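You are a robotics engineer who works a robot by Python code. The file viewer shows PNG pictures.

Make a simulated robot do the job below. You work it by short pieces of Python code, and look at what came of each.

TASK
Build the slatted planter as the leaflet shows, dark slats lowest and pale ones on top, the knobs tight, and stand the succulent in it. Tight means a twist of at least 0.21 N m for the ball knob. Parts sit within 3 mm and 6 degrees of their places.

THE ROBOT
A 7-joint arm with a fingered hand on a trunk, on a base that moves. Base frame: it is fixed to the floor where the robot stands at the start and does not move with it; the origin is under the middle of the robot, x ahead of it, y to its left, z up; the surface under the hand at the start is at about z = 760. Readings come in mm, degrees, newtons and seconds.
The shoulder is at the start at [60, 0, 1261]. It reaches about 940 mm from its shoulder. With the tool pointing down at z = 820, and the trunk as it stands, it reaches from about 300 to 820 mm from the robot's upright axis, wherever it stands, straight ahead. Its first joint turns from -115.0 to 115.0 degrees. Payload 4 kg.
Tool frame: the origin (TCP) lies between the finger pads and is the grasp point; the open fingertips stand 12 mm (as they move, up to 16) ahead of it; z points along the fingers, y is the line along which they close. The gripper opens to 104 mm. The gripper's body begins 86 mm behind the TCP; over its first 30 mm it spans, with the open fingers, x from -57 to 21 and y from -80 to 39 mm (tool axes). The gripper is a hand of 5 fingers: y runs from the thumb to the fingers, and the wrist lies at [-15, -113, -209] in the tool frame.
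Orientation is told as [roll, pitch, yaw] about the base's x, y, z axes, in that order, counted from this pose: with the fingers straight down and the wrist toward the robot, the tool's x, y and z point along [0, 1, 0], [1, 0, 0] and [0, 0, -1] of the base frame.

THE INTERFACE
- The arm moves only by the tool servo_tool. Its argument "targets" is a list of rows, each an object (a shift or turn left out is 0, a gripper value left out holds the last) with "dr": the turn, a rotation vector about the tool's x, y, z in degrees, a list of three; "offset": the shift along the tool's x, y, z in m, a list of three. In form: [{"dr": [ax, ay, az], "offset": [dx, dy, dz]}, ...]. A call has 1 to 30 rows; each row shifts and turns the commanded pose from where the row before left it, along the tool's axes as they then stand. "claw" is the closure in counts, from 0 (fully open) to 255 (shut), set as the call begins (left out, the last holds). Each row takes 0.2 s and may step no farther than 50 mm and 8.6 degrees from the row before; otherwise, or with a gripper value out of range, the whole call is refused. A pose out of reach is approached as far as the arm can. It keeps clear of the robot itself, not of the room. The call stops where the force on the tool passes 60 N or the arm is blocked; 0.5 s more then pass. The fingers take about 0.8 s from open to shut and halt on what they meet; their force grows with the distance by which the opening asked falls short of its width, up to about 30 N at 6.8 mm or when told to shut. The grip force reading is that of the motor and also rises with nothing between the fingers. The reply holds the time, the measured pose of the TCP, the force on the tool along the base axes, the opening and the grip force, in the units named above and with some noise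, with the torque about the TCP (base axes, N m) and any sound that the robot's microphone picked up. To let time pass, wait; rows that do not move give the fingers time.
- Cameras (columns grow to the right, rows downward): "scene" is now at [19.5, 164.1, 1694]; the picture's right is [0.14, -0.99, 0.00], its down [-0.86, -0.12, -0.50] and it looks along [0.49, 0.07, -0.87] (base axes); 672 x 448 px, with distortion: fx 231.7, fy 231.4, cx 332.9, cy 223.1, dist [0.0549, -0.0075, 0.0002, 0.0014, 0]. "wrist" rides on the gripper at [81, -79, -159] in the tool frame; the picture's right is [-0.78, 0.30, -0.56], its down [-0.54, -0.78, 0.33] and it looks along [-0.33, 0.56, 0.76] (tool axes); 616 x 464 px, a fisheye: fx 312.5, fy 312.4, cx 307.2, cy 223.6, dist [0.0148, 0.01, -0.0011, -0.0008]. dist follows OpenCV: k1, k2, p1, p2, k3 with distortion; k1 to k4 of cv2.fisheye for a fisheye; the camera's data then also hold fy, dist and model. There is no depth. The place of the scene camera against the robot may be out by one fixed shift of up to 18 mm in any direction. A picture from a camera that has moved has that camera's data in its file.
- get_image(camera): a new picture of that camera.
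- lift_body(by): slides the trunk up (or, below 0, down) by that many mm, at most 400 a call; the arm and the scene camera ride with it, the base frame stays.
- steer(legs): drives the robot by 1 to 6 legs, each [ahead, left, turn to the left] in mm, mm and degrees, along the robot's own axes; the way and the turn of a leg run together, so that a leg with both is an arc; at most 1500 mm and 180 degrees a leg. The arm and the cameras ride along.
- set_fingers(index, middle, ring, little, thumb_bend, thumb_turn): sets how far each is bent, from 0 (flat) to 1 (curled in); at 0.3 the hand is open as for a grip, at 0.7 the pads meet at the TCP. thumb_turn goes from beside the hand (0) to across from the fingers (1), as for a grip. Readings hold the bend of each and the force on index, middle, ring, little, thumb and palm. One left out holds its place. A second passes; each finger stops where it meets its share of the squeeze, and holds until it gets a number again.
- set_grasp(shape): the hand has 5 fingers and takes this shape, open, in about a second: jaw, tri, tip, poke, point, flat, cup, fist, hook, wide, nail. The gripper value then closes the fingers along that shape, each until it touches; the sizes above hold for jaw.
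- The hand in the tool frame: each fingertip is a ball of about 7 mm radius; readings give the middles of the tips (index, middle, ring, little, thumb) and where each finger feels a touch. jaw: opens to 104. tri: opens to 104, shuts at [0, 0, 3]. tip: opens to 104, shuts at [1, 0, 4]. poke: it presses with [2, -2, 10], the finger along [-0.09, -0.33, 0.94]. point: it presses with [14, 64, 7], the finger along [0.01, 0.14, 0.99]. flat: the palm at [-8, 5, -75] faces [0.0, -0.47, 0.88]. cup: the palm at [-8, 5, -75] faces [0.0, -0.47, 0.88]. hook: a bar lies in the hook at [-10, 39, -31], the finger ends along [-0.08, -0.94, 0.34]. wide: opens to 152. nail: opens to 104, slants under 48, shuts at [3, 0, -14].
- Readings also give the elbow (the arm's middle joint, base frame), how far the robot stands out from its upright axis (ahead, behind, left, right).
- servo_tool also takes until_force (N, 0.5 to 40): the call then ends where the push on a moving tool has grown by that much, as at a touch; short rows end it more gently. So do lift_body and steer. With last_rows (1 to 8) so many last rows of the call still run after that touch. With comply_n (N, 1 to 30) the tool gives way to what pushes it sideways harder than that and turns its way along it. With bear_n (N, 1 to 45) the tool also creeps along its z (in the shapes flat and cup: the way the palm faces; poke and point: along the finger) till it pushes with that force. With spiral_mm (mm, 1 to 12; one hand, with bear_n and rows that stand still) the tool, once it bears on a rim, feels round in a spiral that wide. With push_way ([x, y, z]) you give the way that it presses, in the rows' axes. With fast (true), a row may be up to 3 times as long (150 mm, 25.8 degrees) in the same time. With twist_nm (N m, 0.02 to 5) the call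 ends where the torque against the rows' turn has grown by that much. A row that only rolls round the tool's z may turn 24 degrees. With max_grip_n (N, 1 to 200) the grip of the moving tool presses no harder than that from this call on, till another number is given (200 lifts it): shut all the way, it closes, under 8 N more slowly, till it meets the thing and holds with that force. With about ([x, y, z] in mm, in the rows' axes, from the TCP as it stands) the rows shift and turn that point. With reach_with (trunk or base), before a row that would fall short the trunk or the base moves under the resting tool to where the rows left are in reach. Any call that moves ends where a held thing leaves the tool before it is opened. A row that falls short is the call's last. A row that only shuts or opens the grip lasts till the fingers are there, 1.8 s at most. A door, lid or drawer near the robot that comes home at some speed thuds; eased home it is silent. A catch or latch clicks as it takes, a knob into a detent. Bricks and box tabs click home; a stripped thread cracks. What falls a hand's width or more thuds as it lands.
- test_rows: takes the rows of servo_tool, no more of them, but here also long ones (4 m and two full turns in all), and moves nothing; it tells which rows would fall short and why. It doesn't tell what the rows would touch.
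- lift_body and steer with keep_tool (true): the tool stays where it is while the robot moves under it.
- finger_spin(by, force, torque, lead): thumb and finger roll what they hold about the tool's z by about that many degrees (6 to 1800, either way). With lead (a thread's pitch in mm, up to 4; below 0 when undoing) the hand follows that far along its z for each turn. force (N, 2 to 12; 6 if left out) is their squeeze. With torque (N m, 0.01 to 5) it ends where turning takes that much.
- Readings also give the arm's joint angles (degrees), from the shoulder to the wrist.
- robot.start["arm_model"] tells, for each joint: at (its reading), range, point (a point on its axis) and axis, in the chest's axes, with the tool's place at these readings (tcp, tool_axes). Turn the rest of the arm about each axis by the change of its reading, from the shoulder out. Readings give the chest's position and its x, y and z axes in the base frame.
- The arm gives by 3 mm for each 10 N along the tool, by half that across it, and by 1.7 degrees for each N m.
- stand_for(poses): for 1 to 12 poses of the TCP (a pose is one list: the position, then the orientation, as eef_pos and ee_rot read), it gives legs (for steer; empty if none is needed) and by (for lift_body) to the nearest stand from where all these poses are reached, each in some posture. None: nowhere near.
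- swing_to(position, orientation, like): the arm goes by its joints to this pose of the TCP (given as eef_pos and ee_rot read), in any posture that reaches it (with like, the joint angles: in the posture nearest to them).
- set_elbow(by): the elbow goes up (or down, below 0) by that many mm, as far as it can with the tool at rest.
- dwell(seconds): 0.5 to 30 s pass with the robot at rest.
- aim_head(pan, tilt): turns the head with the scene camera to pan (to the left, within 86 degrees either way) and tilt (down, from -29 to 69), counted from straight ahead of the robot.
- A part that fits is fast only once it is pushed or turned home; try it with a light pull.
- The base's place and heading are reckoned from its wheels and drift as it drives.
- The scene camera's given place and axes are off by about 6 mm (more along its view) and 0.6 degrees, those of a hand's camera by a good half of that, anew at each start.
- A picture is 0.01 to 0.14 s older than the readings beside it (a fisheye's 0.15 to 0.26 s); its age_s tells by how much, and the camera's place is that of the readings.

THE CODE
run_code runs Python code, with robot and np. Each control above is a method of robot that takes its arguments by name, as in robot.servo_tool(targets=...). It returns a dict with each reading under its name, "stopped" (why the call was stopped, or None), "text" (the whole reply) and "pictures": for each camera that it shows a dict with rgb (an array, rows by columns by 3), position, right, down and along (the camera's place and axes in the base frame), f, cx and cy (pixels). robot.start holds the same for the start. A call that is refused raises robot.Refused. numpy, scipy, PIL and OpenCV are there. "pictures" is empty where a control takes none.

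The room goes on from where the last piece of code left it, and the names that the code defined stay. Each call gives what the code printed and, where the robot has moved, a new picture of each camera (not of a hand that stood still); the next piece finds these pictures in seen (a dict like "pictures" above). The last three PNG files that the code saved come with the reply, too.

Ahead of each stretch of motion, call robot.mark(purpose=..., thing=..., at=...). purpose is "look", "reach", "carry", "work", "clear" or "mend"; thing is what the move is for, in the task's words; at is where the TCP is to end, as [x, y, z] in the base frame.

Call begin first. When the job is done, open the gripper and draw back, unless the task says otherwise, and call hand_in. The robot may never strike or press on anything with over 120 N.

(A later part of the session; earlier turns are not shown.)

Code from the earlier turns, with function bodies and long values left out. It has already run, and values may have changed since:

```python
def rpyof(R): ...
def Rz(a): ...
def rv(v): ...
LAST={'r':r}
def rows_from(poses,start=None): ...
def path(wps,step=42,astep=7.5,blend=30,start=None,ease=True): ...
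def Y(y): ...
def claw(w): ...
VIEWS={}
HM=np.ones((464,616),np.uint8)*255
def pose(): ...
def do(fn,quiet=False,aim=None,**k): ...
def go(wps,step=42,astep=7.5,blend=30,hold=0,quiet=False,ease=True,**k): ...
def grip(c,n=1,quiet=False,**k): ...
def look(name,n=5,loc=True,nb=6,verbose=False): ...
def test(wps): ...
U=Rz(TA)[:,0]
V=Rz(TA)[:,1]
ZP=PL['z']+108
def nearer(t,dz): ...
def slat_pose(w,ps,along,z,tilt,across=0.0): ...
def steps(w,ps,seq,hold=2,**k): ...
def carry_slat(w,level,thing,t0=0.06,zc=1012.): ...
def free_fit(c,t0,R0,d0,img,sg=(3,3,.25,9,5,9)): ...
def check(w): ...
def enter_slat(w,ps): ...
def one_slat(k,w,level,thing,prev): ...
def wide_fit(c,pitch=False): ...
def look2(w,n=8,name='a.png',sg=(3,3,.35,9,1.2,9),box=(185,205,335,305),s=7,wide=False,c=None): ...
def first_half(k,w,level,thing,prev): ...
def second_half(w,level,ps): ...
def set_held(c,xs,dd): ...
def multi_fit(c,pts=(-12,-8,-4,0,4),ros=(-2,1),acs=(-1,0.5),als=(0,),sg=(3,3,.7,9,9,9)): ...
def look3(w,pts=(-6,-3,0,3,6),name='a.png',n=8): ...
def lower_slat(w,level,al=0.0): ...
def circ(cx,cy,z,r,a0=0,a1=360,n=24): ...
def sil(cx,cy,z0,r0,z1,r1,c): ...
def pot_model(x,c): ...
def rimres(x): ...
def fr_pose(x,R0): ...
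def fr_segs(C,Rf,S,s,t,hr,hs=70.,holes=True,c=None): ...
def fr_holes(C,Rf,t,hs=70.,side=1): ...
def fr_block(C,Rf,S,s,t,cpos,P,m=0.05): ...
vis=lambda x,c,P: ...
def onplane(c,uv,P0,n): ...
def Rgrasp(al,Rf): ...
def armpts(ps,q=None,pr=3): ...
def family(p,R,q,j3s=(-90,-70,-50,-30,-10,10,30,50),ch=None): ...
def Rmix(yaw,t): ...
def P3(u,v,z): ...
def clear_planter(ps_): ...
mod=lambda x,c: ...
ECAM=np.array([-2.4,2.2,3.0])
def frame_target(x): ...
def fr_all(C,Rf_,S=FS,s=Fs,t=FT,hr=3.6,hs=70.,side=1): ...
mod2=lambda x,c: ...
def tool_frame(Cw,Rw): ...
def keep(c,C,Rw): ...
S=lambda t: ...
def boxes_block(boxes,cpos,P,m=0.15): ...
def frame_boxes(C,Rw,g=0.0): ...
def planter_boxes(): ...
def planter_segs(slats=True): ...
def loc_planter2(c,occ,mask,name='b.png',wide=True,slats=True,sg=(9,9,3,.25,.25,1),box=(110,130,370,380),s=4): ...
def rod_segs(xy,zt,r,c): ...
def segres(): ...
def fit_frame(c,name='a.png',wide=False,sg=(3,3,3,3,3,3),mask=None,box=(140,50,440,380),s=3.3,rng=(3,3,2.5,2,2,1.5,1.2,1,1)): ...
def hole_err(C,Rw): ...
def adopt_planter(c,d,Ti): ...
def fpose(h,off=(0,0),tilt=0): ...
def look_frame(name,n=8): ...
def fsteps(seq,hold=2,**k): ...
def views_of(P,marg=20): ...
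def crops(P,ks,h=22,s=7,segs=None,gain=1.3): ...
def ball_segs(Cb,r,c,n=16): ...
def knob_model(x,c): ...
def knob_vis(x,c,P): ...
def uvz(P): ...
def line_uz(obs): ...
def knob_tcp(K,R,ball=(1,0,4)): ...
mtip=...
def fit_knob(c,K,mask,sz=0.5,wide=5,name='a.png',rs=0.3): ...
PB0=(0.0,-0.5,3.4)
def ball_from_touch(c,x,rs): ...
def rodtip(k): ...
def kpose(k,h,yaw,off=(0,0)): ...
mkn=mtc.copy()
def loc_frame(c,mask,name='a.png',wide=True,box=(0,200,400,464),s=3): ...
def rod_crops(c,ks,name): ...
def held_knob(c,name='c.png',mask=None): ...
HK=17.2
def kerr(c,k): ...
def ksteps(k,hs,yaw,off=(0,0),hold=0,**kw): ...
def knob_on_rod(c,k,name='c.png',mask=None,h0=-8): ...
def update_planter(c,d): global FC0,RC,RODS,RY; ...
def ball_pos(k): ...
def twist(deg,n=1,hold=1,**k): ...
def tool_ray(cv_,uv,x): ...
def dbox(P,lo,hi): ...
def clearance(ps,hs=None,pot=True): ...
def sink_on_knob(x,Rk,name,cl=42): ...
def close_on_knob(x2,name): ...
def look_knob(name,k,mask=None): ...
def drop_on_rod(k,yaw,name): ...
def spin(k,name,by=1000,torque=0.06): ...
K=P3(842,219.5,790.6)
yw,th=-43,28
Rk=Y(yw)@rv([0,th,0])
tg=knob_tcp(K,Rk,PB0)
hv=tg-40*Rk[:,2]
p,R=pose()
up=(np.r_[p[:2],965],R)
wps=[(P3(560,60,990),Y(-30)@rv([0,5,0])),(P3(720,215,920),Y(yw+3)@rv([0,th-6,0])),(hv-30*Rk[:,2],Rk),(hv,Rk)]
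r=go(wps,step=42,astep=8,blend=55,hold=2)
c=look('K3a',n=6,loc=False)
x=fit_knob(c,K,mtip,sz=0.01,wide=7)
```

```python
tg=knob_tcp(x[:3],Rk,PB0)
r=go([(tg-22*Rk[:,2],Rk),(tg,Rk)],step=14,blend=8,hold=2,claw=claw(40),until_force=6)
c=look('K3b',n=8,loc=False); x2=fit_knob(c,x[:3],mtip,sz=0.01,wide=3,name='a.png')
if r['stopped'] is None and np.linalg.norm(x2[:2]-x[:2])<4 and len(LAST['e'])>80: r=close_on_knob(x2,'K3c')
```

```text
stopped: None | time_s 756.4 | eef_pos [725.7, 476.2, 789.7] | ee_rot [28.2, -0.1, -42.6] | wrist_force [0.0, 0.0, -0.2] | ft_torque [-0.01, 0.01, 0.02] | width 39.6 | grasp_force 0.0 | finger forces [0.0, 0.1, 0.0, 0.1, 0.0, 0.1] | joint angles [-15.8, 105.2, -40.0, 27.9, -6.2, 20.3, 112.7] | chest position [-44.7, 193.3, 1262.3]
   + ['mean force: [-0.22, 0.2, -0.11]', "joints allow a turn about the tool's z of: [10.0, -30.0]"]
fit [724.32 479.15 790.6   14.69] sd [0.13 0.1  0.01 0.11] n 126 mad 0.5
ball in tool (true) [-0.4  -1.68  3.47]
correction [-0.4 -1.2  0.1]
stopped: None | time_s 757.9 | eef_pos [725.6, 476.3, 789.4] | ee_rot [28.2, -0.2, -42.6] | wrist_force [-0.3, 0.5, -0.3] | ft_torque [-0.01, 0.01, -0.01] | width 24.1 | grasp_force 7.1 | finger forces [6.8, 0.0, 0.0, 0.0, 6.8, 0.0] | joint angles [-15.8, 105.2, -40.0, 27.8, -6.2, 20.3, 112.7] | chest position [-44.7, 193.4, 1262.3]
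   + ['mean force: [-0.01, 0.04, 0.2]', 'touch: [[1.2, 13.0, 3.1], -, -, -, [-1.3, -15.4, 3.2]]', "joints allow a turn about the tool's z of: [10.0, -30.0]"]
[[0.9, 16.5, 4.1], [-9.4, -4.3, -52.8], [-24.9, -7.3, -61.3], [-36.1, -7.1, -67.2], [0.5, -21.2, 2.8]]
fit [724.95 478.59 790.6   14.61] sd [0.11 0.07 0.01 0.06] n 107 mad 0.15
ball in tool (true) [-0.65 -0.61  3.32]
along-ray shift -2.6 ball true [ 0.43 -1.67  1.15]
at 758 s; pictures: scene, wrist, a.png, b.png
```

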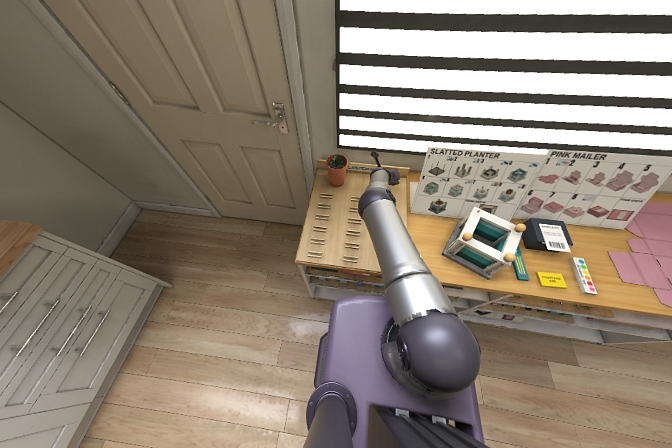

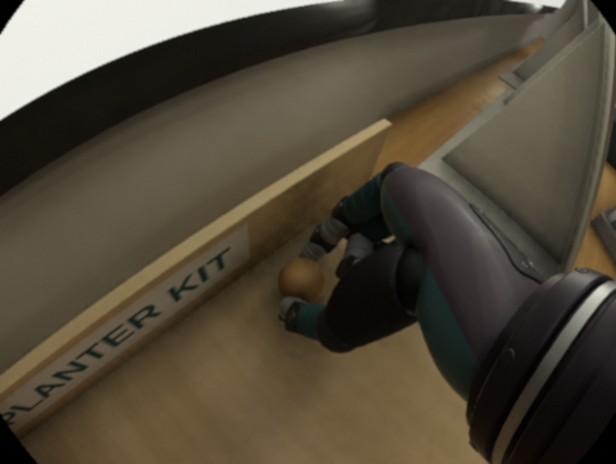

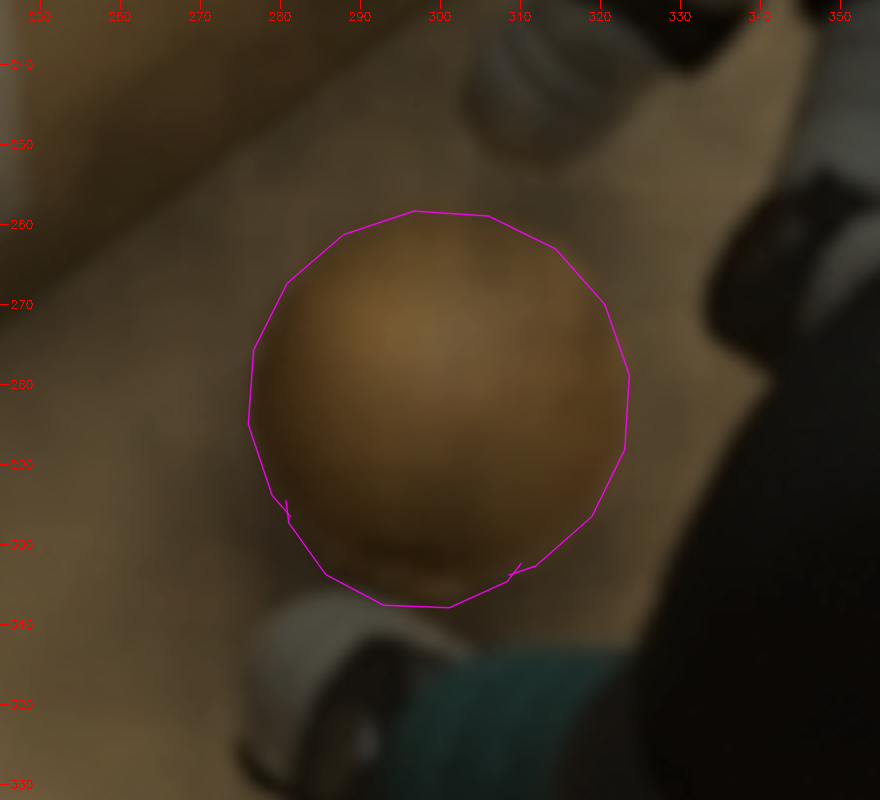

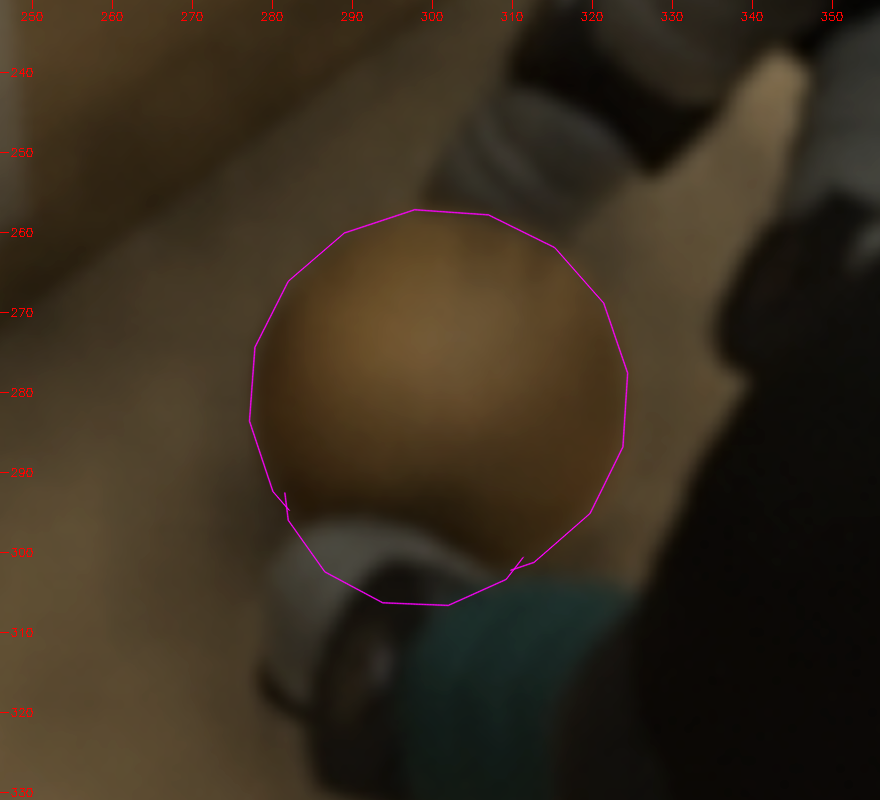

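```python
YK=-43
robot.mark(purpose="carry",thing='ball knob',at=kpose('A',-7,YK)[0].round(1).tolist())
p,R=pose(); q,Rq=kpose('A',11,YK); q=q+[2,0,0]; print(rpyof(Rq))
wps=[(p+[0,0,14],R),(p-60*R[:,2]+[0,0,10],R),(P3(650,160,965),Rq),(np.r_[q[:2]+35*V[:2]+5*U[:2],995],Rq),(q,Rq)]
ps_=path(wps,44,8,45); clearance(ps_); armpts(ps_,pr=50)
r=go(wps,step=44,astep=8,blend=45,hold=2)
c,e,x_=look_knob('K3d','A')
```

```text
[ 27.06  -0.13 -43.03]
{'leaflet': (49, 2, 13), 'traywall': (17, 0, 0), 'wall': (66, 0, 0), 'tray': (32, 0, 0), 'planter': (31, 15, 0), 'knobs': (11, 15, 14), 'pot': (96, 0, 24)}
0 tcp uvz [837. 215. 810.] q [-18. 102. -41.  34.  -1.  18. 109.] err 0.0 0.0 elbow [ 404.  305. 1191.] j6 [684. 261. 987.]
15 tcp uvz [ 610. -131.  945.] q [ 30.  62.  -9.  90. -25. -19.  68.] err 0.0 0.0 elbow [ 347.   46. 1429.] j6 [ 461.  -82. 1124.]
stopped: None | time_s 761.8 | eef_pos [618.9, 71.2, 944.8] | ee_rot [27.1, 0.2, -43.0] | wrist_force [0.1, 0.4, -0.1] | ft_torque [0.0, 0.04, 0.0] | width 24.2 | grasp_force 7.0 | finger forces [6.3, 0.0, 0.1, 0.1, 6.2, 0.1] | joint angles [13.8, 66.6, -31.6, 90.4, -42.1, -27.4, 102.3] | chest position [-47.0, 192.7, 1259.9]
   + ['mean force: [0.05, -0.1, -0.15]', 'touch: [[2.0, 12.3, 4.4], -, -, -, [0.0, -15.4, 3.8]]', "joints allow a turn about the tool's z of: [150.0, -160.0]"]
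fit [ 2.02 -1.67  1.47 -0.49  0.18  0.21 -0.01] sd [0.15 0.06 0.36 0.18 0.18 0.05 0.09] n 346 mad 0.08
fit [-0.41 -0.42  1.21 -0.94 14.62] sd [0.04 0.05 1.28 0.66 0.03] n 135 mad 0.14
tilt in hand [ 1.2 -0.9]
knob base - rod tip [-0.89 -0.29 10.13] tilt [0.8 0.1]
at 762 s; pictures: scene, wrist, a.png, c.png
```

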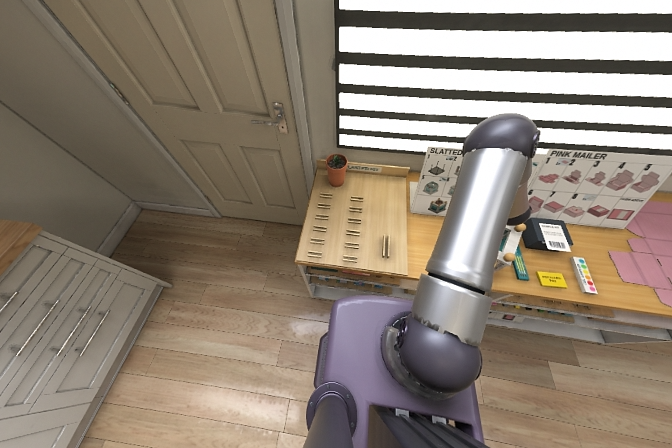

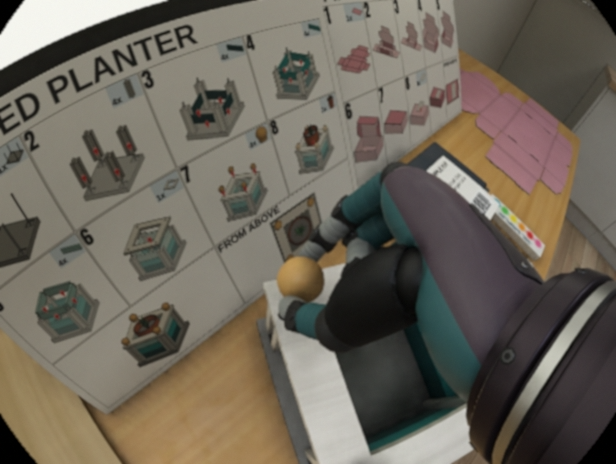

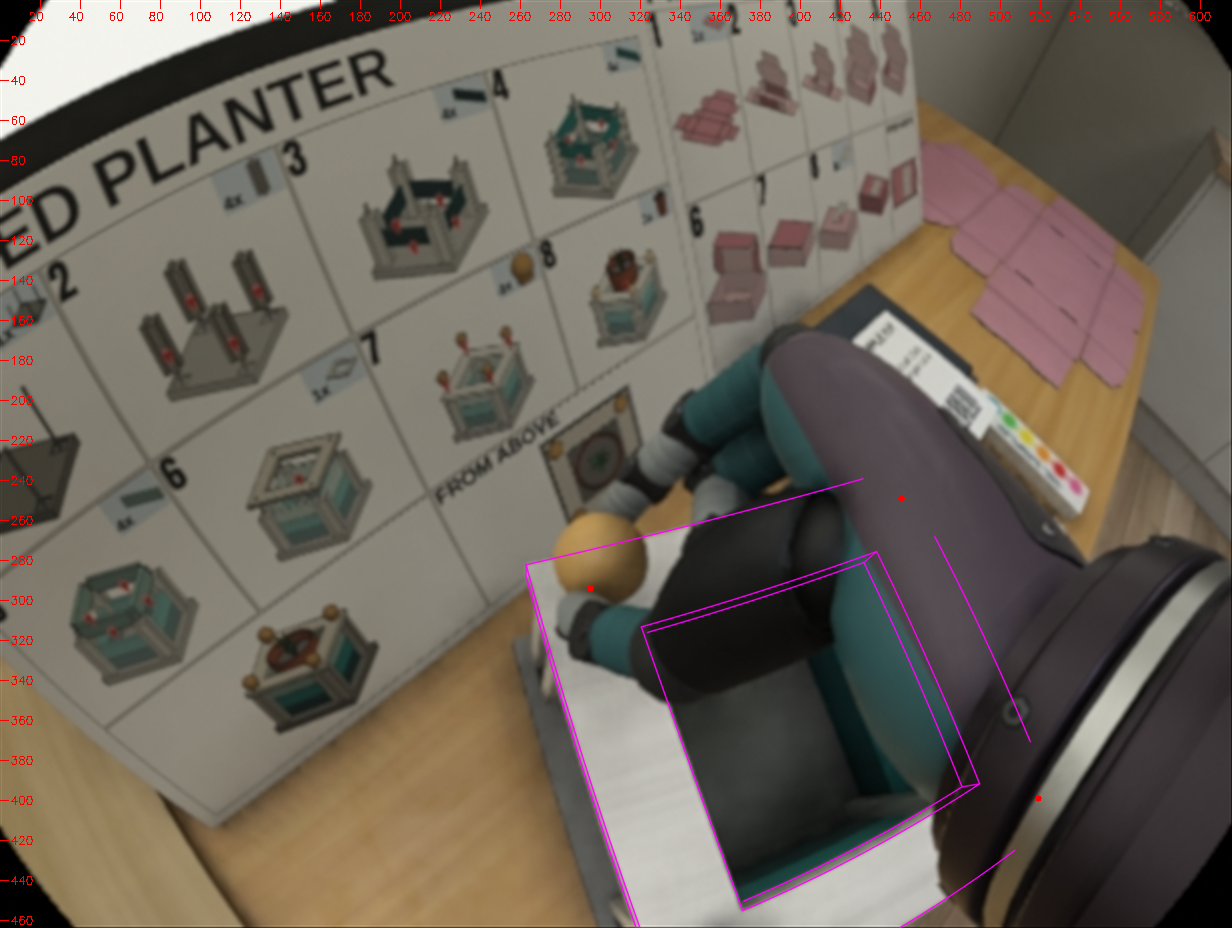

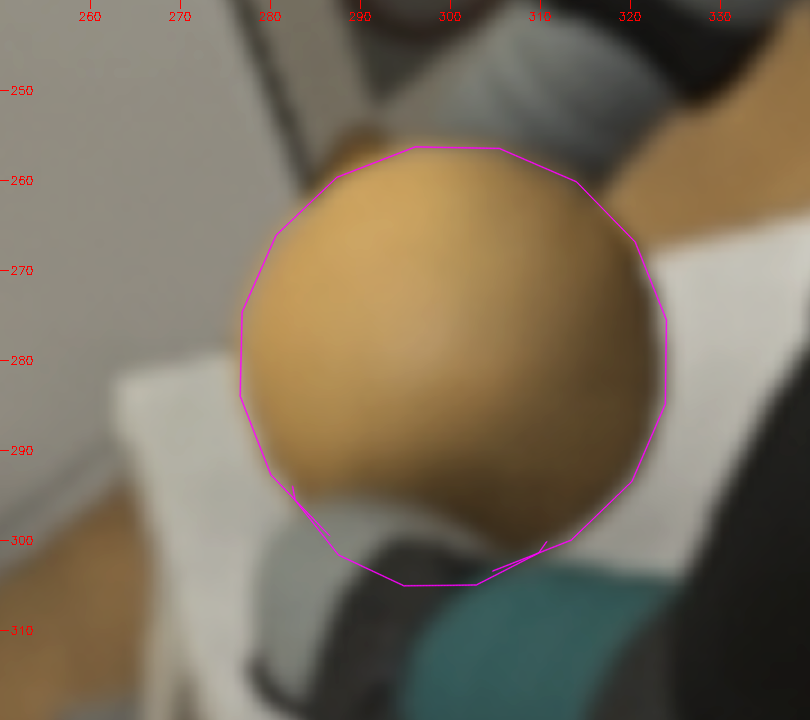

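```python
r,e,x_=drop_on_rod('A',YK,'K3')
xg=knob_on_rod(VIEWS['K3f'],'A',None)
```

```text
fit [ 1.31 -0.96 -0.4  -0.19  0.15  0.17 -0.  ] sd [0.16 0.06 0.39 0.19 0.18 0.05 0.09] n 331 mad 0.08
fit [ 0.    0.    1.84  0.4  14.63] sd [0.04 0.05 0.99 0.61 0.03] n 136 mad 0.16
tilt in hand [1.8 0.4]
knob base - rod tip [-0.77 -0.79  3.51] tilt [0.6 1.1]
stopped in row 8: the force on the tool  [619.0, 71.2, 927.3] F [-1.2, -1.6, 0.5] T [0.0, 0.02, -0.04] w 21.9 None
fit [ 1.61 -1.53  0.54 -0.21  0.15  0.14 -0.05] sd [0.16 0.06 0.39 0.2  0.19 0.05 0.09] n 308 mad 0.08
fit [ 0.54 -0.31 -7.74  1.27 14.65] sd [0.04 0.07 2.46 0.86 0.04] n 118 mad 0.17
tilt in hand [-7.7  1.3]
knob base - rod tip [-1.08 -0.11 -6.39] tilt [0.9 0.6]
fit [-7.38 -0.01 -0.01 14.68] sd [0.2  0.01 0.01 0.06] n 120 mad 0.52
gap over frame 4.0
at 765 s; pictures: scene, wrist, a.png, c.png
```

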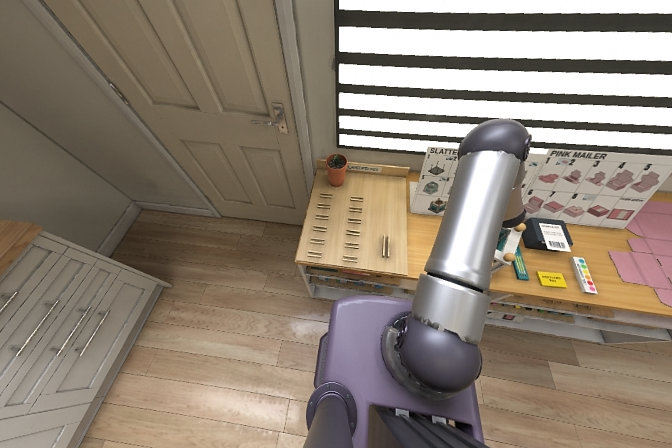

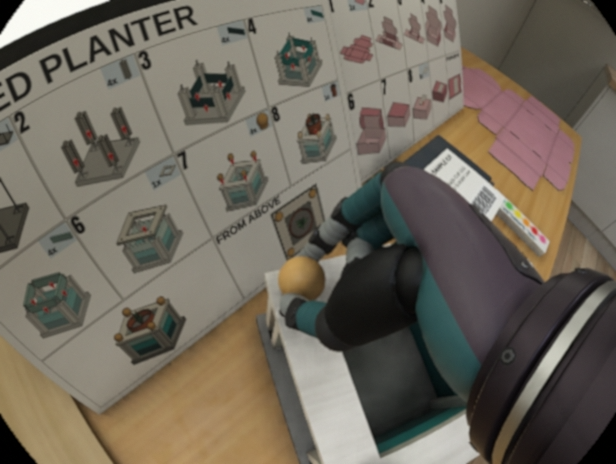

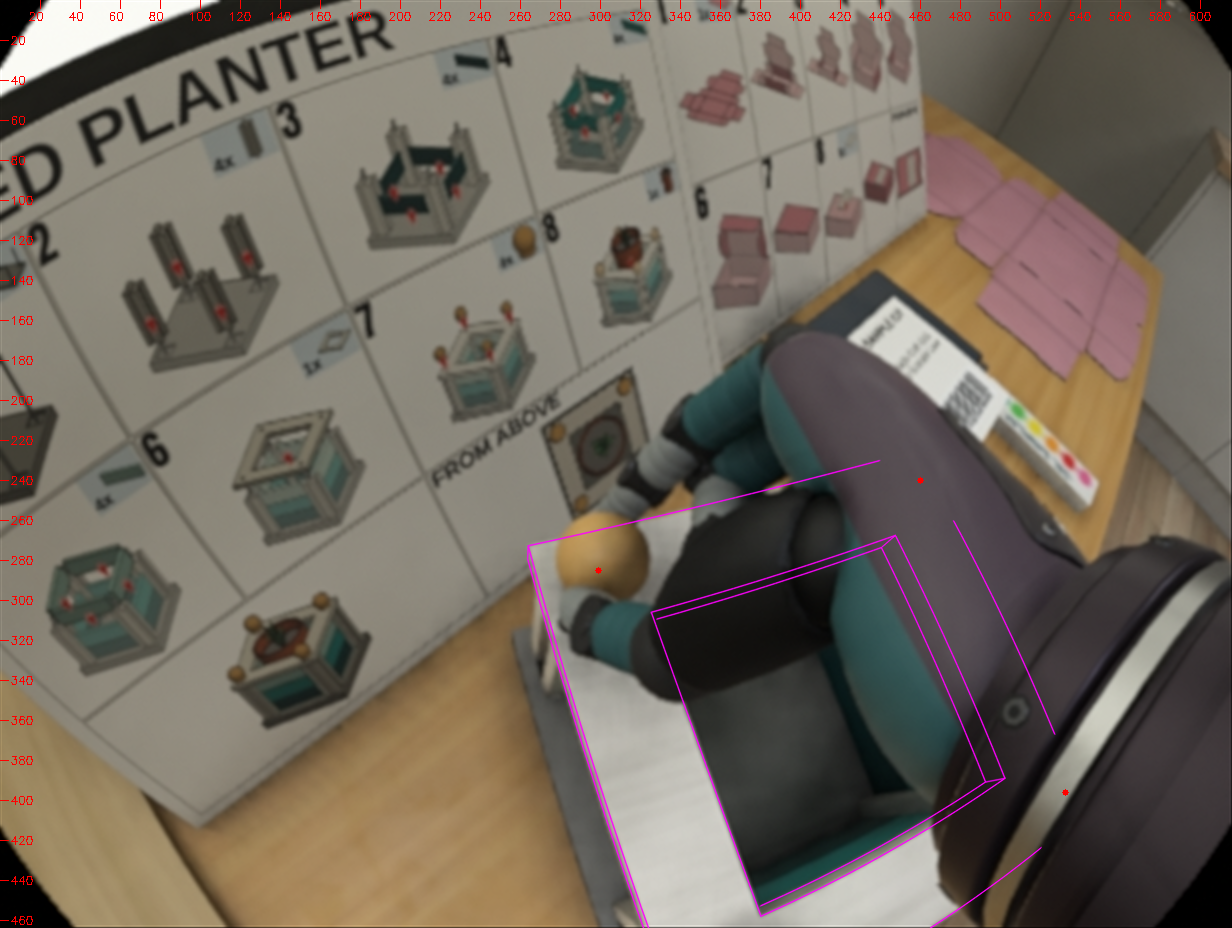

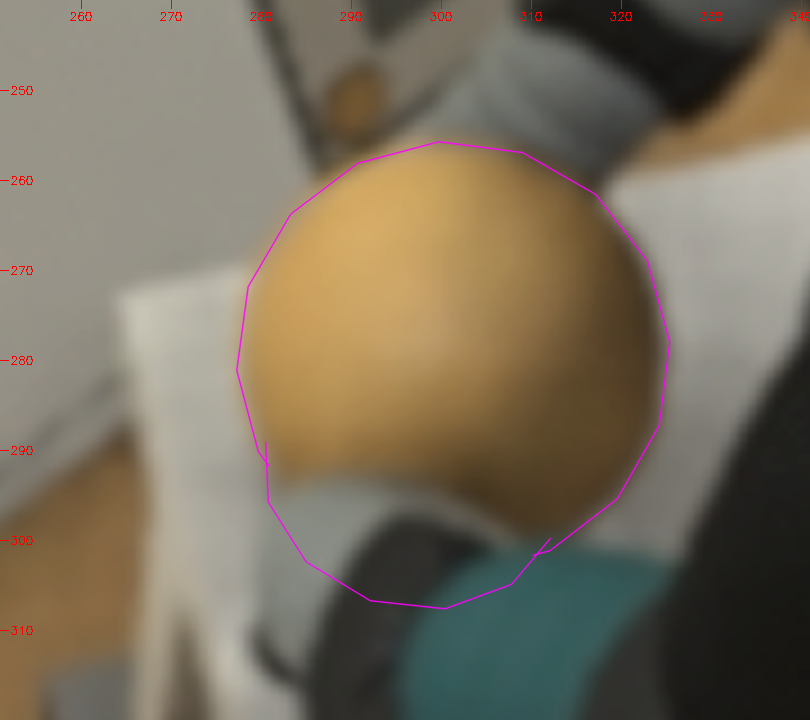

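```python
robot.mark(purpose="work",thing='ball knob',at=knob_tcp(ball_pos('A')+[0,0,3.6],Y(YK),(0,0,3.4)).round(1).tolist())
grip(claw(42),quiet=True)
Bp=ball_pos('A')+[0,0,3.6]; Ru=Y(YK)
r=go([(knob_tcp(Bp,Ru,(0,0,3.4))+[0.5,1,0.5],Ru)],astep=6,hold=2)
c=look('K3g',n=6,loc=False); d=loc_frame(c,mkn,box=(0,0,616,464),s=2); xg=knob_on_rod(c,'A',mask=mtip,h0=-7.4); print('ball in tool true',(c['tR'].T@(Bp-c['tp'])+ECAM).round(1))
```

```text
stopped: None | time_s 769.0 | eef_pos [619.7, 74.6, 930.1] | ee_rot [-0.1, -0.1, -42.9] | wrist_force [0.6, 0.0, 0.0] | ft_torque [-0.01, 0.01, 0.0] | width 42.8 | grasp_force 0.1 | finger forces [0.0, 0.0, 0.1, 0.1, 0.0, 0.0] | joint angles [19.1, 63.3, -11.6, 80.6, -60.6, 14.4, 96.7] | chest position [-46.9, 192.7, 1259.6]
   + ['mean force: [-0.29, -0.48, 0.15]', "joints allow a turn about the tool's z of: [90.0, -140.0]"]
fit [ 3.35  0.26 -0.18  0.    0.03  0.05  0.14] sd [0.08 0.11 0.15 0.06 0.1  0.05 0.06] n 573 mad 0.16
fit [-7.83 -0.    0.   14.77] sd [0.08 0.01 0.01 0.04] n 179 mad 0.23
gap over frame 3.56
ball in tool true [-0.6  1.4  4.9]
at 769 s; pictures: scene, wrist, a.png, c.png
```

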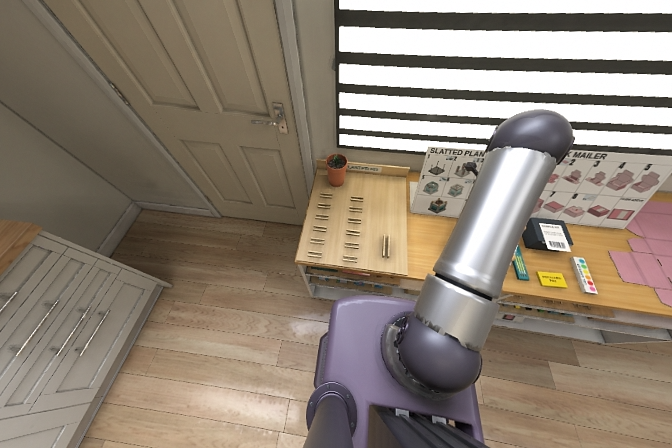

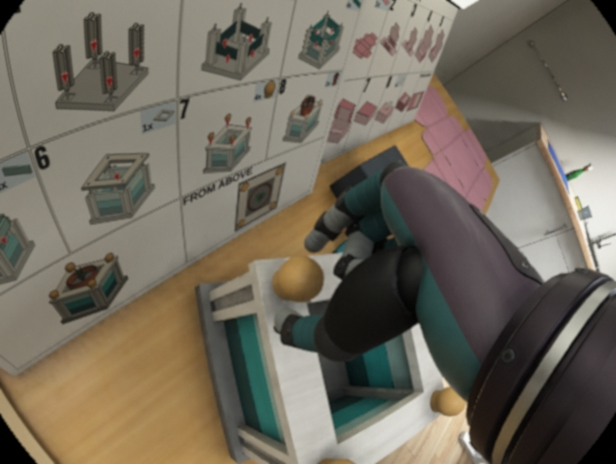

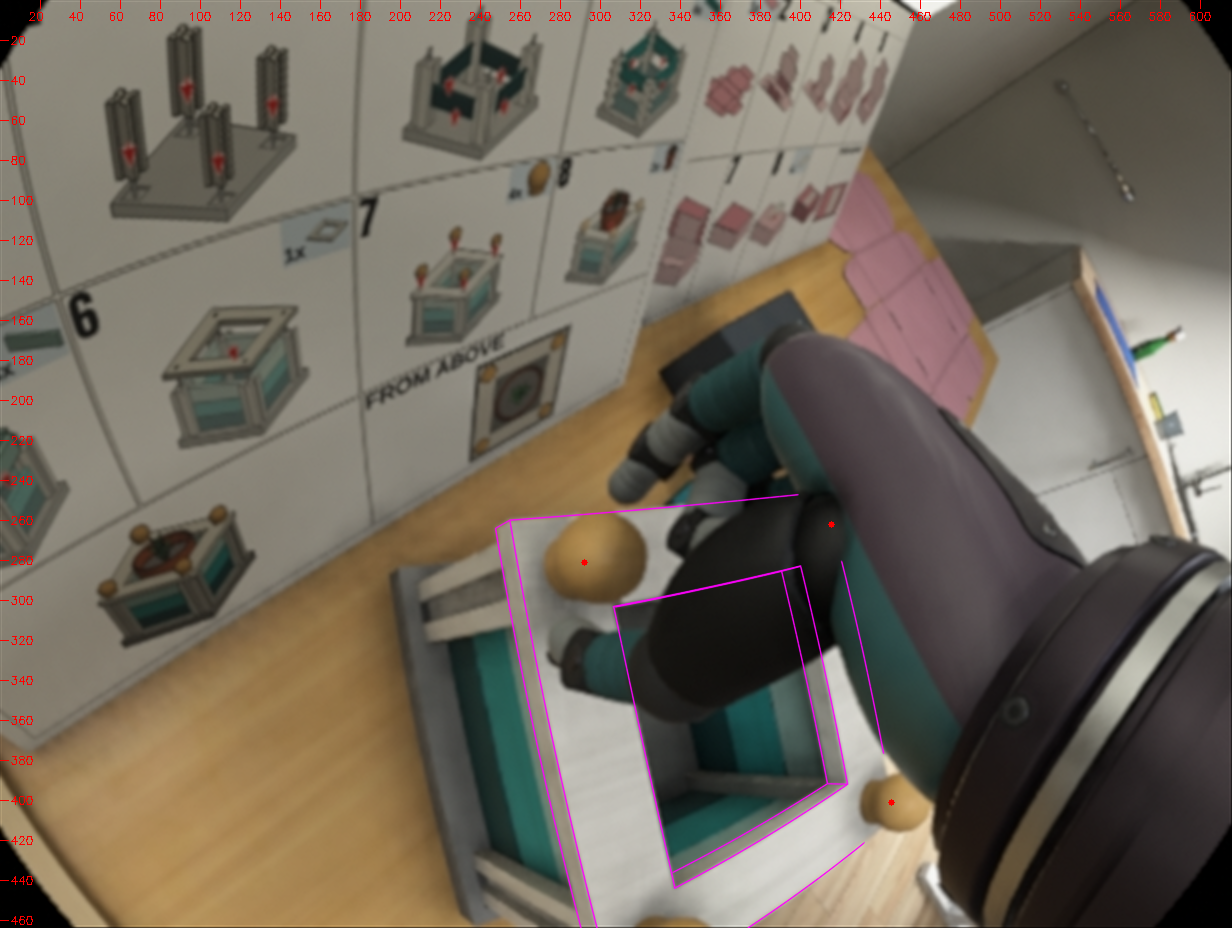

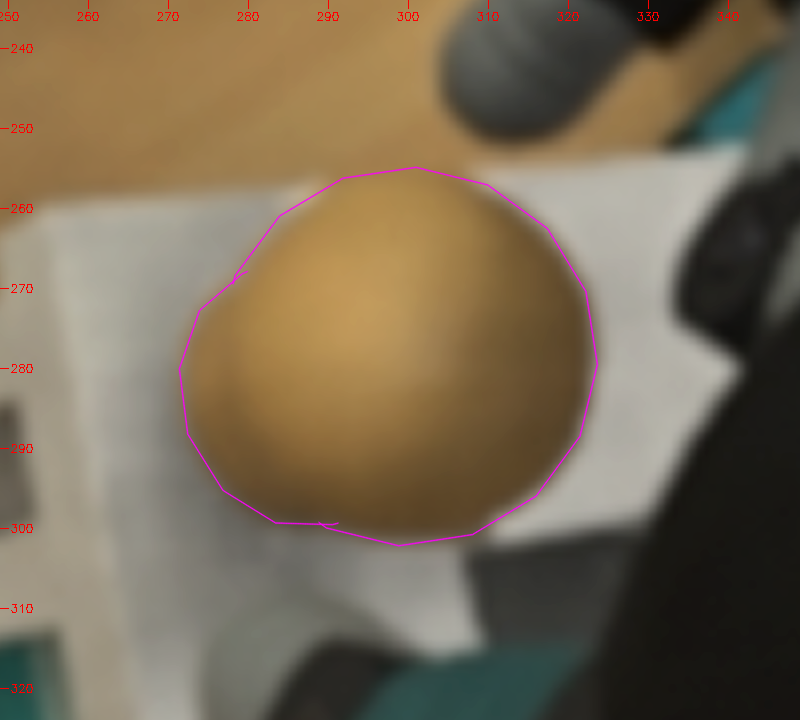

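```python
r,c,d,x=spin('A','K3h',by=1500)
if r['stopped'] is None: r,c,d,x=spin('A','K3i',by=400)
```

```text
{'stopped': None, 'time_s': 830.9, 'eef_pos': [619.6, 74.2, 926.8], 'ee_rot': [-0.1, 0.0, -42.9], 'fingers rolled': 1311.0, 'strokes': 30, 'width': 29.0} ['head pan, tilt: [7.8, 60.1]', 'fingers rolled: 1311.0', 'strokes: 30']
fit [ 3.04 -0.66  0.07 -0.01 -0.02 -0.04  0.16] sd [0.08 0.11 0.15 0.06 0.1  0.05 0.06] n 570 mad 0.17
fit [-11.81  -0.     0.    14.79] sd [0.1  0.01 0.01 0.05] n 129 mad 0.18
gap over frame -0.43
ball in tool true [-0.7  1.6  4.3]
{'stopped': 'the twist at the wrist rose to the torque asked for', 'time_s': 836.1, 'eef_pos': [619.6, 74.3, 926.5], 'ee_rot': [-0.1, 0.1, -42.8], 'fingers rolled': 33.0, 'strokes': 1, 'width': 31.3} ['fingers rolled: 33.0', 'strokes: 1', 'stopped: the twist at the wrist rose to the torque asked for']
fit [ 2.95 -0.18 -0.38  0.03  0.04 -0.04  0.15] sd [0.08 0.11 0.14 0.05 0.1  0.05 0.06] n 575 mad 0.18
fit [-11.81  -0.     0.    14.86] sd [0.1  0.01 0.01 0.06] n 129 mad 0.2
gap over frame -0.43
ball in tool true [-0.8  1.7  4.1]
at 836 s; pictures: scene, wrist, c.png
```

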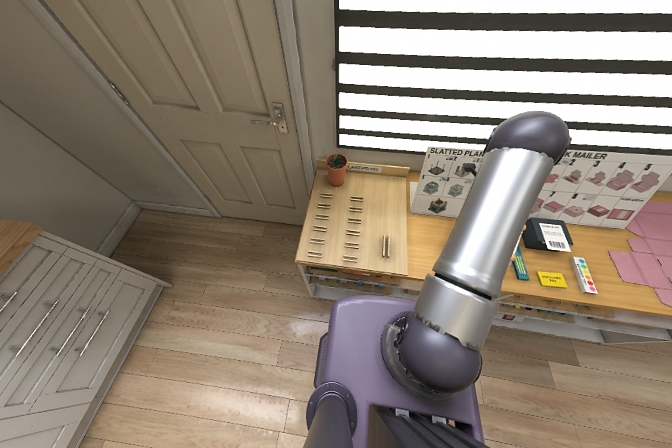

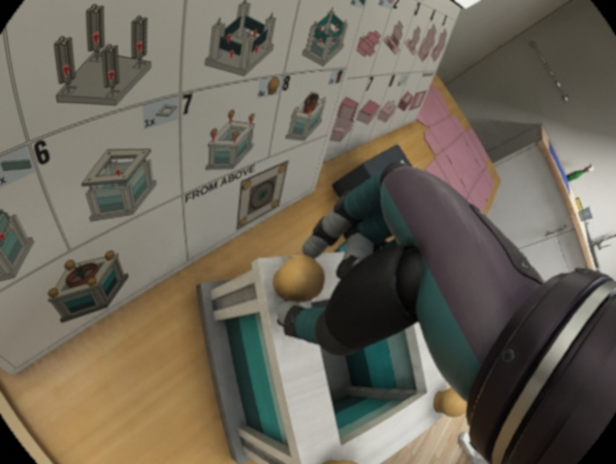

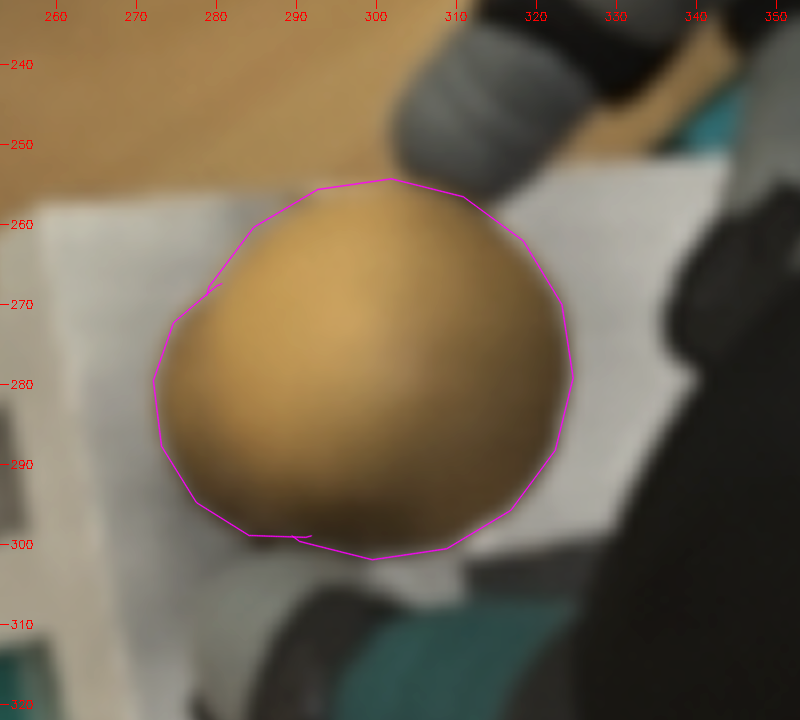

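```python
PLACED=['A','B','C','D']
def ball_pos(k): return np.r_[rodtip(k)[:2],ZP+12+0.2+HK]
PT=(0,-1.5,3.2)
def come_down(k,yaw,name,first=[]):
    tg=knob_tcp(ball_pos(k),Y(yaw),PT)
    r=go(first+[(tg+[0,0,14],Y(yaw)),(tg,Y(yaw))],step=30 if first else 12,blend=14,claw=claw(46),hold=2,quiet=True); assert r['stopped'] is None
    c=look(name,n=6,loc=False); d=loc_frame(c,HM,box=(0,0,616,464),s=2); e=c['tR'].T@(ball_pos(k)-c['tp'])+ECAM-PT; print('ball off by',e.round(1)); assert np.abs(e).max()<6
    p,R=pose()
    if np.abs(e).max()>0.9: go([(knob_tcp(ball_pos(k),R,PT),R)],quiet=True,claw=claw(34))
    r=grip(255,n=3,max_grip_n=18)
def tighten(k,name,maxdeg=84):
    r=twist(maxdeg,int(maxdeg/3),hold=0,twist_nm=0.24)
    for i in range(6):
        r=do(robot.dwell,True,seconds=0.5); T=r['ft_torque'][2]; print('  held twist',T,r['mean force'])
        if T>=0.28 or T<0.1: break
        r=twist(float(np.clip((0.31-T)/0.011,3,9)),2,hold=0)
    c=look(name,n=5,loc=False); d=loc_frame(c,HM,box=(0,0,616,464),s=2); return T,c,d
p,R=pose(); tg=knob_tcp(ball_pos('A'),Y(-15),PT)
robot.mark(purpose="work",thing='ball knob',at=tg.round(1).tolist())
grip(claw(44),quiet=True)
go([(p+[0,0,16],R),(tg+[0,0,34],Y(-15))],step=30,astep=8.4,blend=10,quiet=True)
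do(robot.set_grasp,True,shape='tri')
come_down('A',-15,'TA1')
T,c,d=tighten('A','TA2')
```

```text
fit [ 1.83 -0.77 -0.72 -0.33  0.14  0.14  0.33] sd [0.16 0.17 0.22 0.09 0.12 0.06 0.06] n 528 mad 0.09
ball off by [-1.2  1.7  1.9]
stopped: None | time_s 844.4 | eef_pos [621.2, 71.5, 921.7] | ee_rot [0.0, -0.2, -14.7] | wrist_force [-1.0, 0.2, -0.1] | ft_torque [0.03, 0.0, 0.05] | width 20.3 | grasp_force 18.2 | finger forces [7.9, 7.6, 0.1, 0.1, 16.4, 0.0] | joint angles [25.9, 63.7, -10.7, 82.1, -63.9, -6.5, 72.0] | chest position [-45.2, 192.4, 1260.7]
   + ['mean force: [-0.4, 0.07, 0.0]', 'touch: [[5.8, 11.4, 2.6], [-6.7, 11.1, 3.5], -, -, [0.1, -16.6, 2.2]]', "joints allow a turn about the tool's z of: [120.0, -110.0]"]
yaw -48.9 T [0.06, -0.03, 0.23] F [-3.6, 0.1, -0.3] ff [10.9, 3.9] 17.8 tips [[8.4, 15.1, 3.7], [-9.4, 10.3, 2.6], [-0.9, -20.7, 2.8]] stopped in row 13: the torque grew by the amount asked; the  []
  held twist 0.25 [-3.4, -0.76, 0.25]
yaw -54.2 T [-0.01, 0.01, 0.27] F [-5.7, -1.3, -0.5] ff [12.0, 4.4] 18.7 tips [[8.4, 15.1, 3.7], [-9.3, 10.8, 2.6], [0.2, -19.1, 1.7]] None []
  held twist 0.28 [-6.1, -1.82, 0.28]
fit [ 3.03 -0.27 -0.44  0.03  0.02 -0.05  0.19] sd [0.11 0.11 0.22 0.1  0.12 0.06 0.07] n 388 mad 0.14
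at 851 s; pictures: scene, wrist, a.png
```

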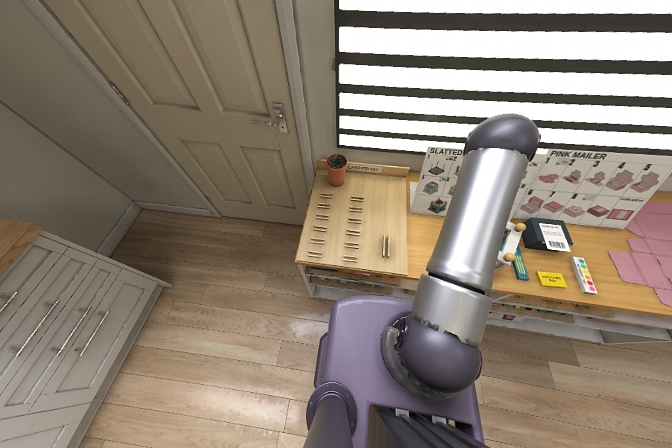

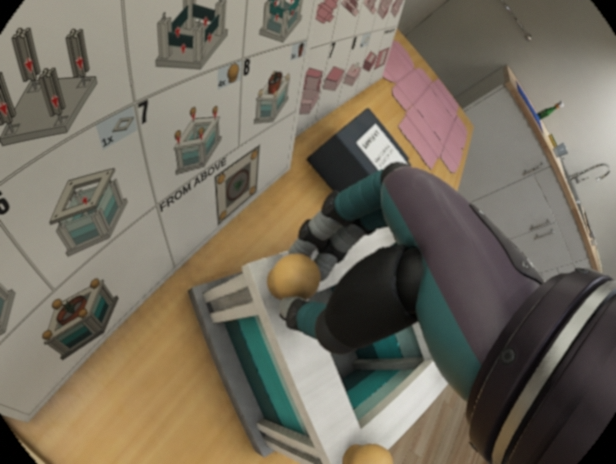

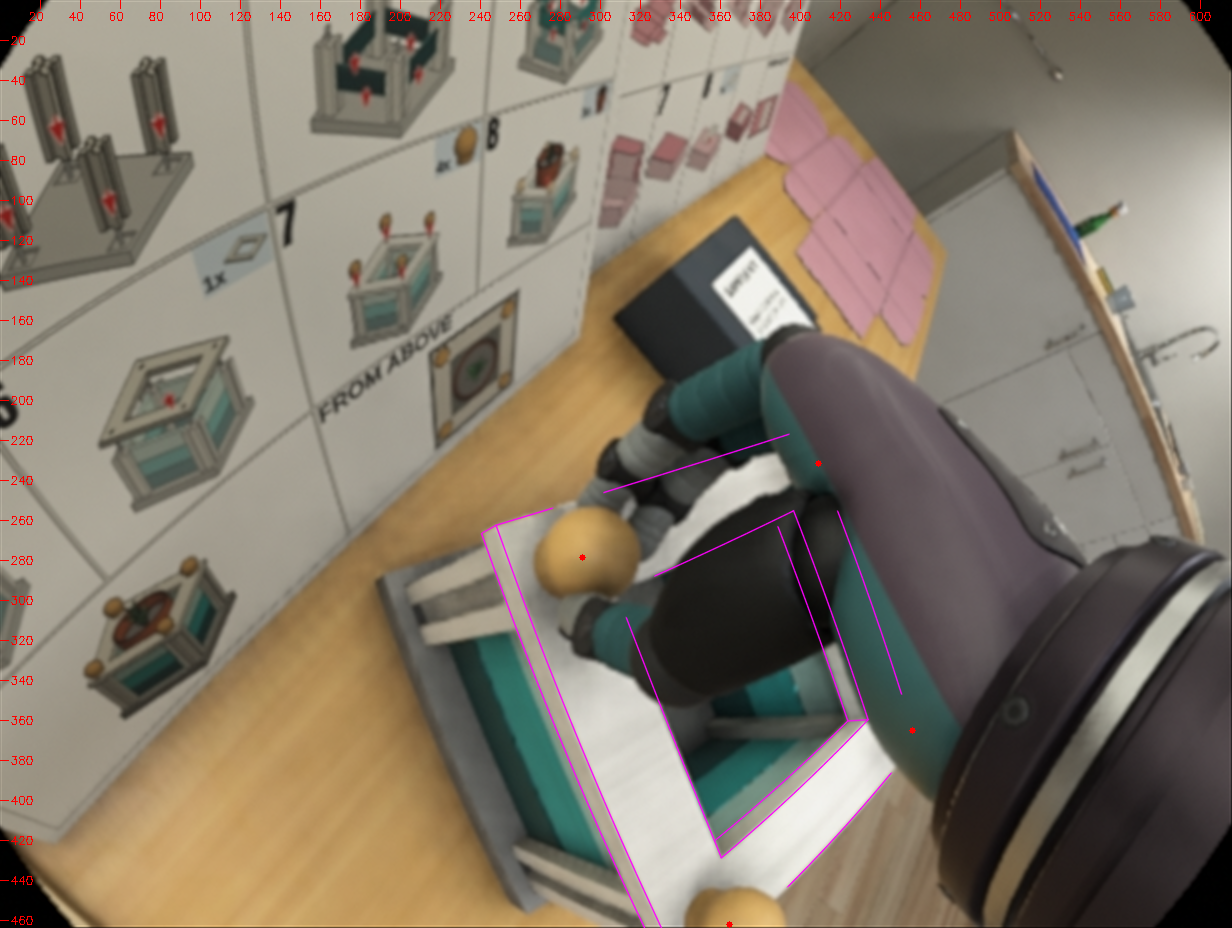

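```python
def twist2(deg,F=None,n=2,k=0.3):
    p,R=pose(); sh=np.zeros(3) if F is None else np.r_[F[:2],0]*k
    P=[(p+sh*(i+1)/n,R@Rz(deg*(i+1)/n)) for i in range(n)]
    r=do(robot.servo_tool,True,aim=P[-1],targets=rows_from(P)+[{'offset':[0,0,0]}]*2); r2=do(robot.dwell,True,seconds=0.5)
    print('yaw',r['ee_rot'][2],'T',r['ft_torque'][2],r2['ft_torque'][2],'F',r2['mean force'],'ff',r2['finger forces'],r['stopped'],[l for l in (r['text']+r2['text']).split('\n') if 'sound' in l or 'crack' in l or 'heard' in l]); return (r['ft_torque'][2]+r2['ft_torque'][2])/2,np.array(r2['mean force'])
T,F=twist2(7,np.array([-6.1,-1.8,0]))
c=look('TA3',n=5,loc=False); d=loc_frame(c,HM,box=(0,0,616,464),s=2,name=None); print((c['tR'].T@(ball_pos('A')-c['tp'])+ECAM).round(1))
```

```text
yaw -61.1 T 0.31 0.32 F [-3.58, -0.5, 0.17] ff [13.6, 3.2, 0.1, 0.0, 18.1, 0.0] None []
fit [ 3.56 -1.05 -0.06 -0.09  0.13 -0.09  0.16] sd [0.15 0.13 0.3  0.16 0.14 0.08 0.08] n 361 mad 0.12
[ 5.3 -1.4  0.8]
at 853 s; pictures: scene, wrist
```

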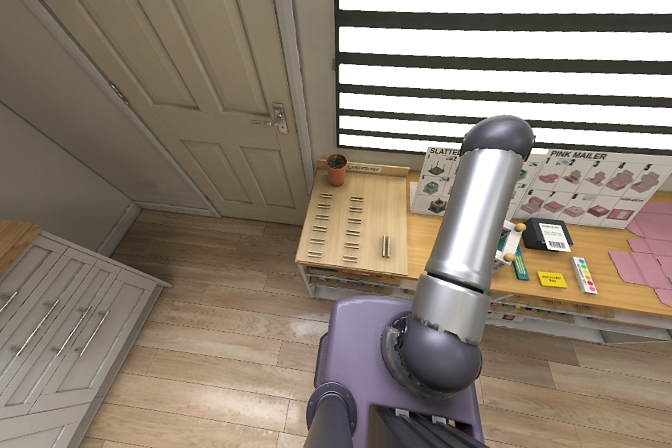

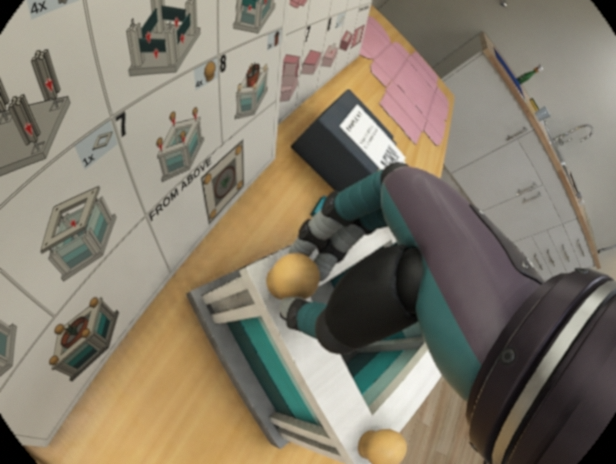

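```python
def hop_to(k,yaw,name):
    p,R=pose(); tg=knob_tcp(ball_pos(k),Y(yaw),PT); y0=rpyof(R)[2]
    robot.mark(purpose="clear",thing='ball knob',at=[p[0].round(1),p[1].round(1),962])
    grip(claw(50),quiet=True)
    go([(np.r_[p[:2],958],R)],quiet=True,step=30)
    robot.mark(purpose="reach",thing='ball knob',at=tg.round(1).tolist())
    a=np.r_[p[:2],978]; b=np.r_[tg[:2]+[1.5,0],978]
    r=go([(a+(b-a)*0.2,Y(y0+(yaw-y0)*.2)),(a+(b-a)*0.9,Y(y0+(yaw-y0)*.95)),(tg+[1.5,0,34],Y(yaw))],step=40,blend=25,hold=2,quiet=True)
    c=look(name+'0',n=5,loc=False); d=loc_frame(c,HM,name=None); print('hover off',(c['tR'].T@(ball_pos(k)-c['tp'])+ECAM-PT).round(1))
    come_down(k,yaw,name+'1')
def tighten(k,name,maxdeg=87):
    robot.mark(purpose="work",thing='ball knob',at=pose()[0].round(1).tolist())
    r=twist(maxdeg,int(maxdeg/3),hold=0,twist_nm=0.2)
    r2=do(robot.dwell,True,seconds=0.5); T=(r['ft_torque'][2]+r2['ft_torque'][2])/2; F=np.array(r2['mean force']); print('  held twist',T,F)
    for i in range(4):
        if T>=0.295 or T<0.1: break
        T,F=twist2(float(np.clip((0.315-T)/0.0075,3,12)),F,n=3,k=0.45)
    c=look(name,n=5,loc=False); d=loc_frame(c,HM,box=(0,0,616,464),s=2); print((c['tR'].T@(ball_pos(k)-c['tp'])+ECAM).round(1)); return T,c,d
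PT=(-0.7,-1.5,3.2)
hop_to('C',-5,'TC')
T,c,d=tighten('C','TC2')
```

```text
fit [ 0.98 -1.   -1.62 -0.04 -0.04  0.04  0.27] sd [0.05 0.03 0.08 0.08 0.05 0.03 0.04] n 898 mad 0.09
hover off [-2.  -1.6 35. ]
fit [ 1.93  0.24 -0.99 -0.05 -0.03 -0.    0.2 ] sd [0.04 0.03 0.06 0.07 0.04 0.03 0.03] n 1000 mad 0.09
ball off by [0.9 1.1 0.2]
stopped: None | time_s 863.3 | eef_pos [464.2, -44.1, 924.4] | ee_rot [0.1, 0.3, -5.0] | wrist_force [-1.3, 1.6, 0.0] | ft_torque [-0.03, 0.06, 0.04] | width 18.2 | grasp_force 18.3 | finger forces [9.4, 7.3, 0.0, 0.0, 16.5, 0.0] | joint angles [33.5, 61.3, -29.1, 100.5, -63.8, -39.4, 54.5] | chest position [-46.4, 192.0, 1259.4]
   + ['mean force: [-0.62, 0.23, 0.13]', 'touch: [[5.7, 10.3, 2.8], [-7.1, 11.2, 3.0], -, -, [-0.3, -16.4, 2.4]]', "joints allow a turn about the tool's z of: [210.0, -320.0]"]
yaw -33.2 T [0.0, 0.05, 0.24] F [0.0, -1.2, 0.4] ff [12.6, 7.8] 19.3 tips [[8.5, 13.8, 4.4], [-9.9, 15.1, 3.8], [-2.6, -21.8, 2.3]] stopped in row 11: the torque grew by the amount asked; the  []
  held twist 0.22 [-0.95 -2.71 -0.04]
yaw -45.2 T 0.06 -0.03 F [4.04, 0.09, -0.28] ff [9.0, 11.1, 0.1, 0.1, 17.6, 0.1] None []
fit [ 3.71  0.11 -0.33  0.19 -0.1  -0.01  0.22] sd [0.02 0.02 0.05 0.05 0.04 0.02 0.03] n 1114 mad 0.15
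[-4.1 -1.7  2.7]
at 870 s; pictures: scene, wrist, a.png
```

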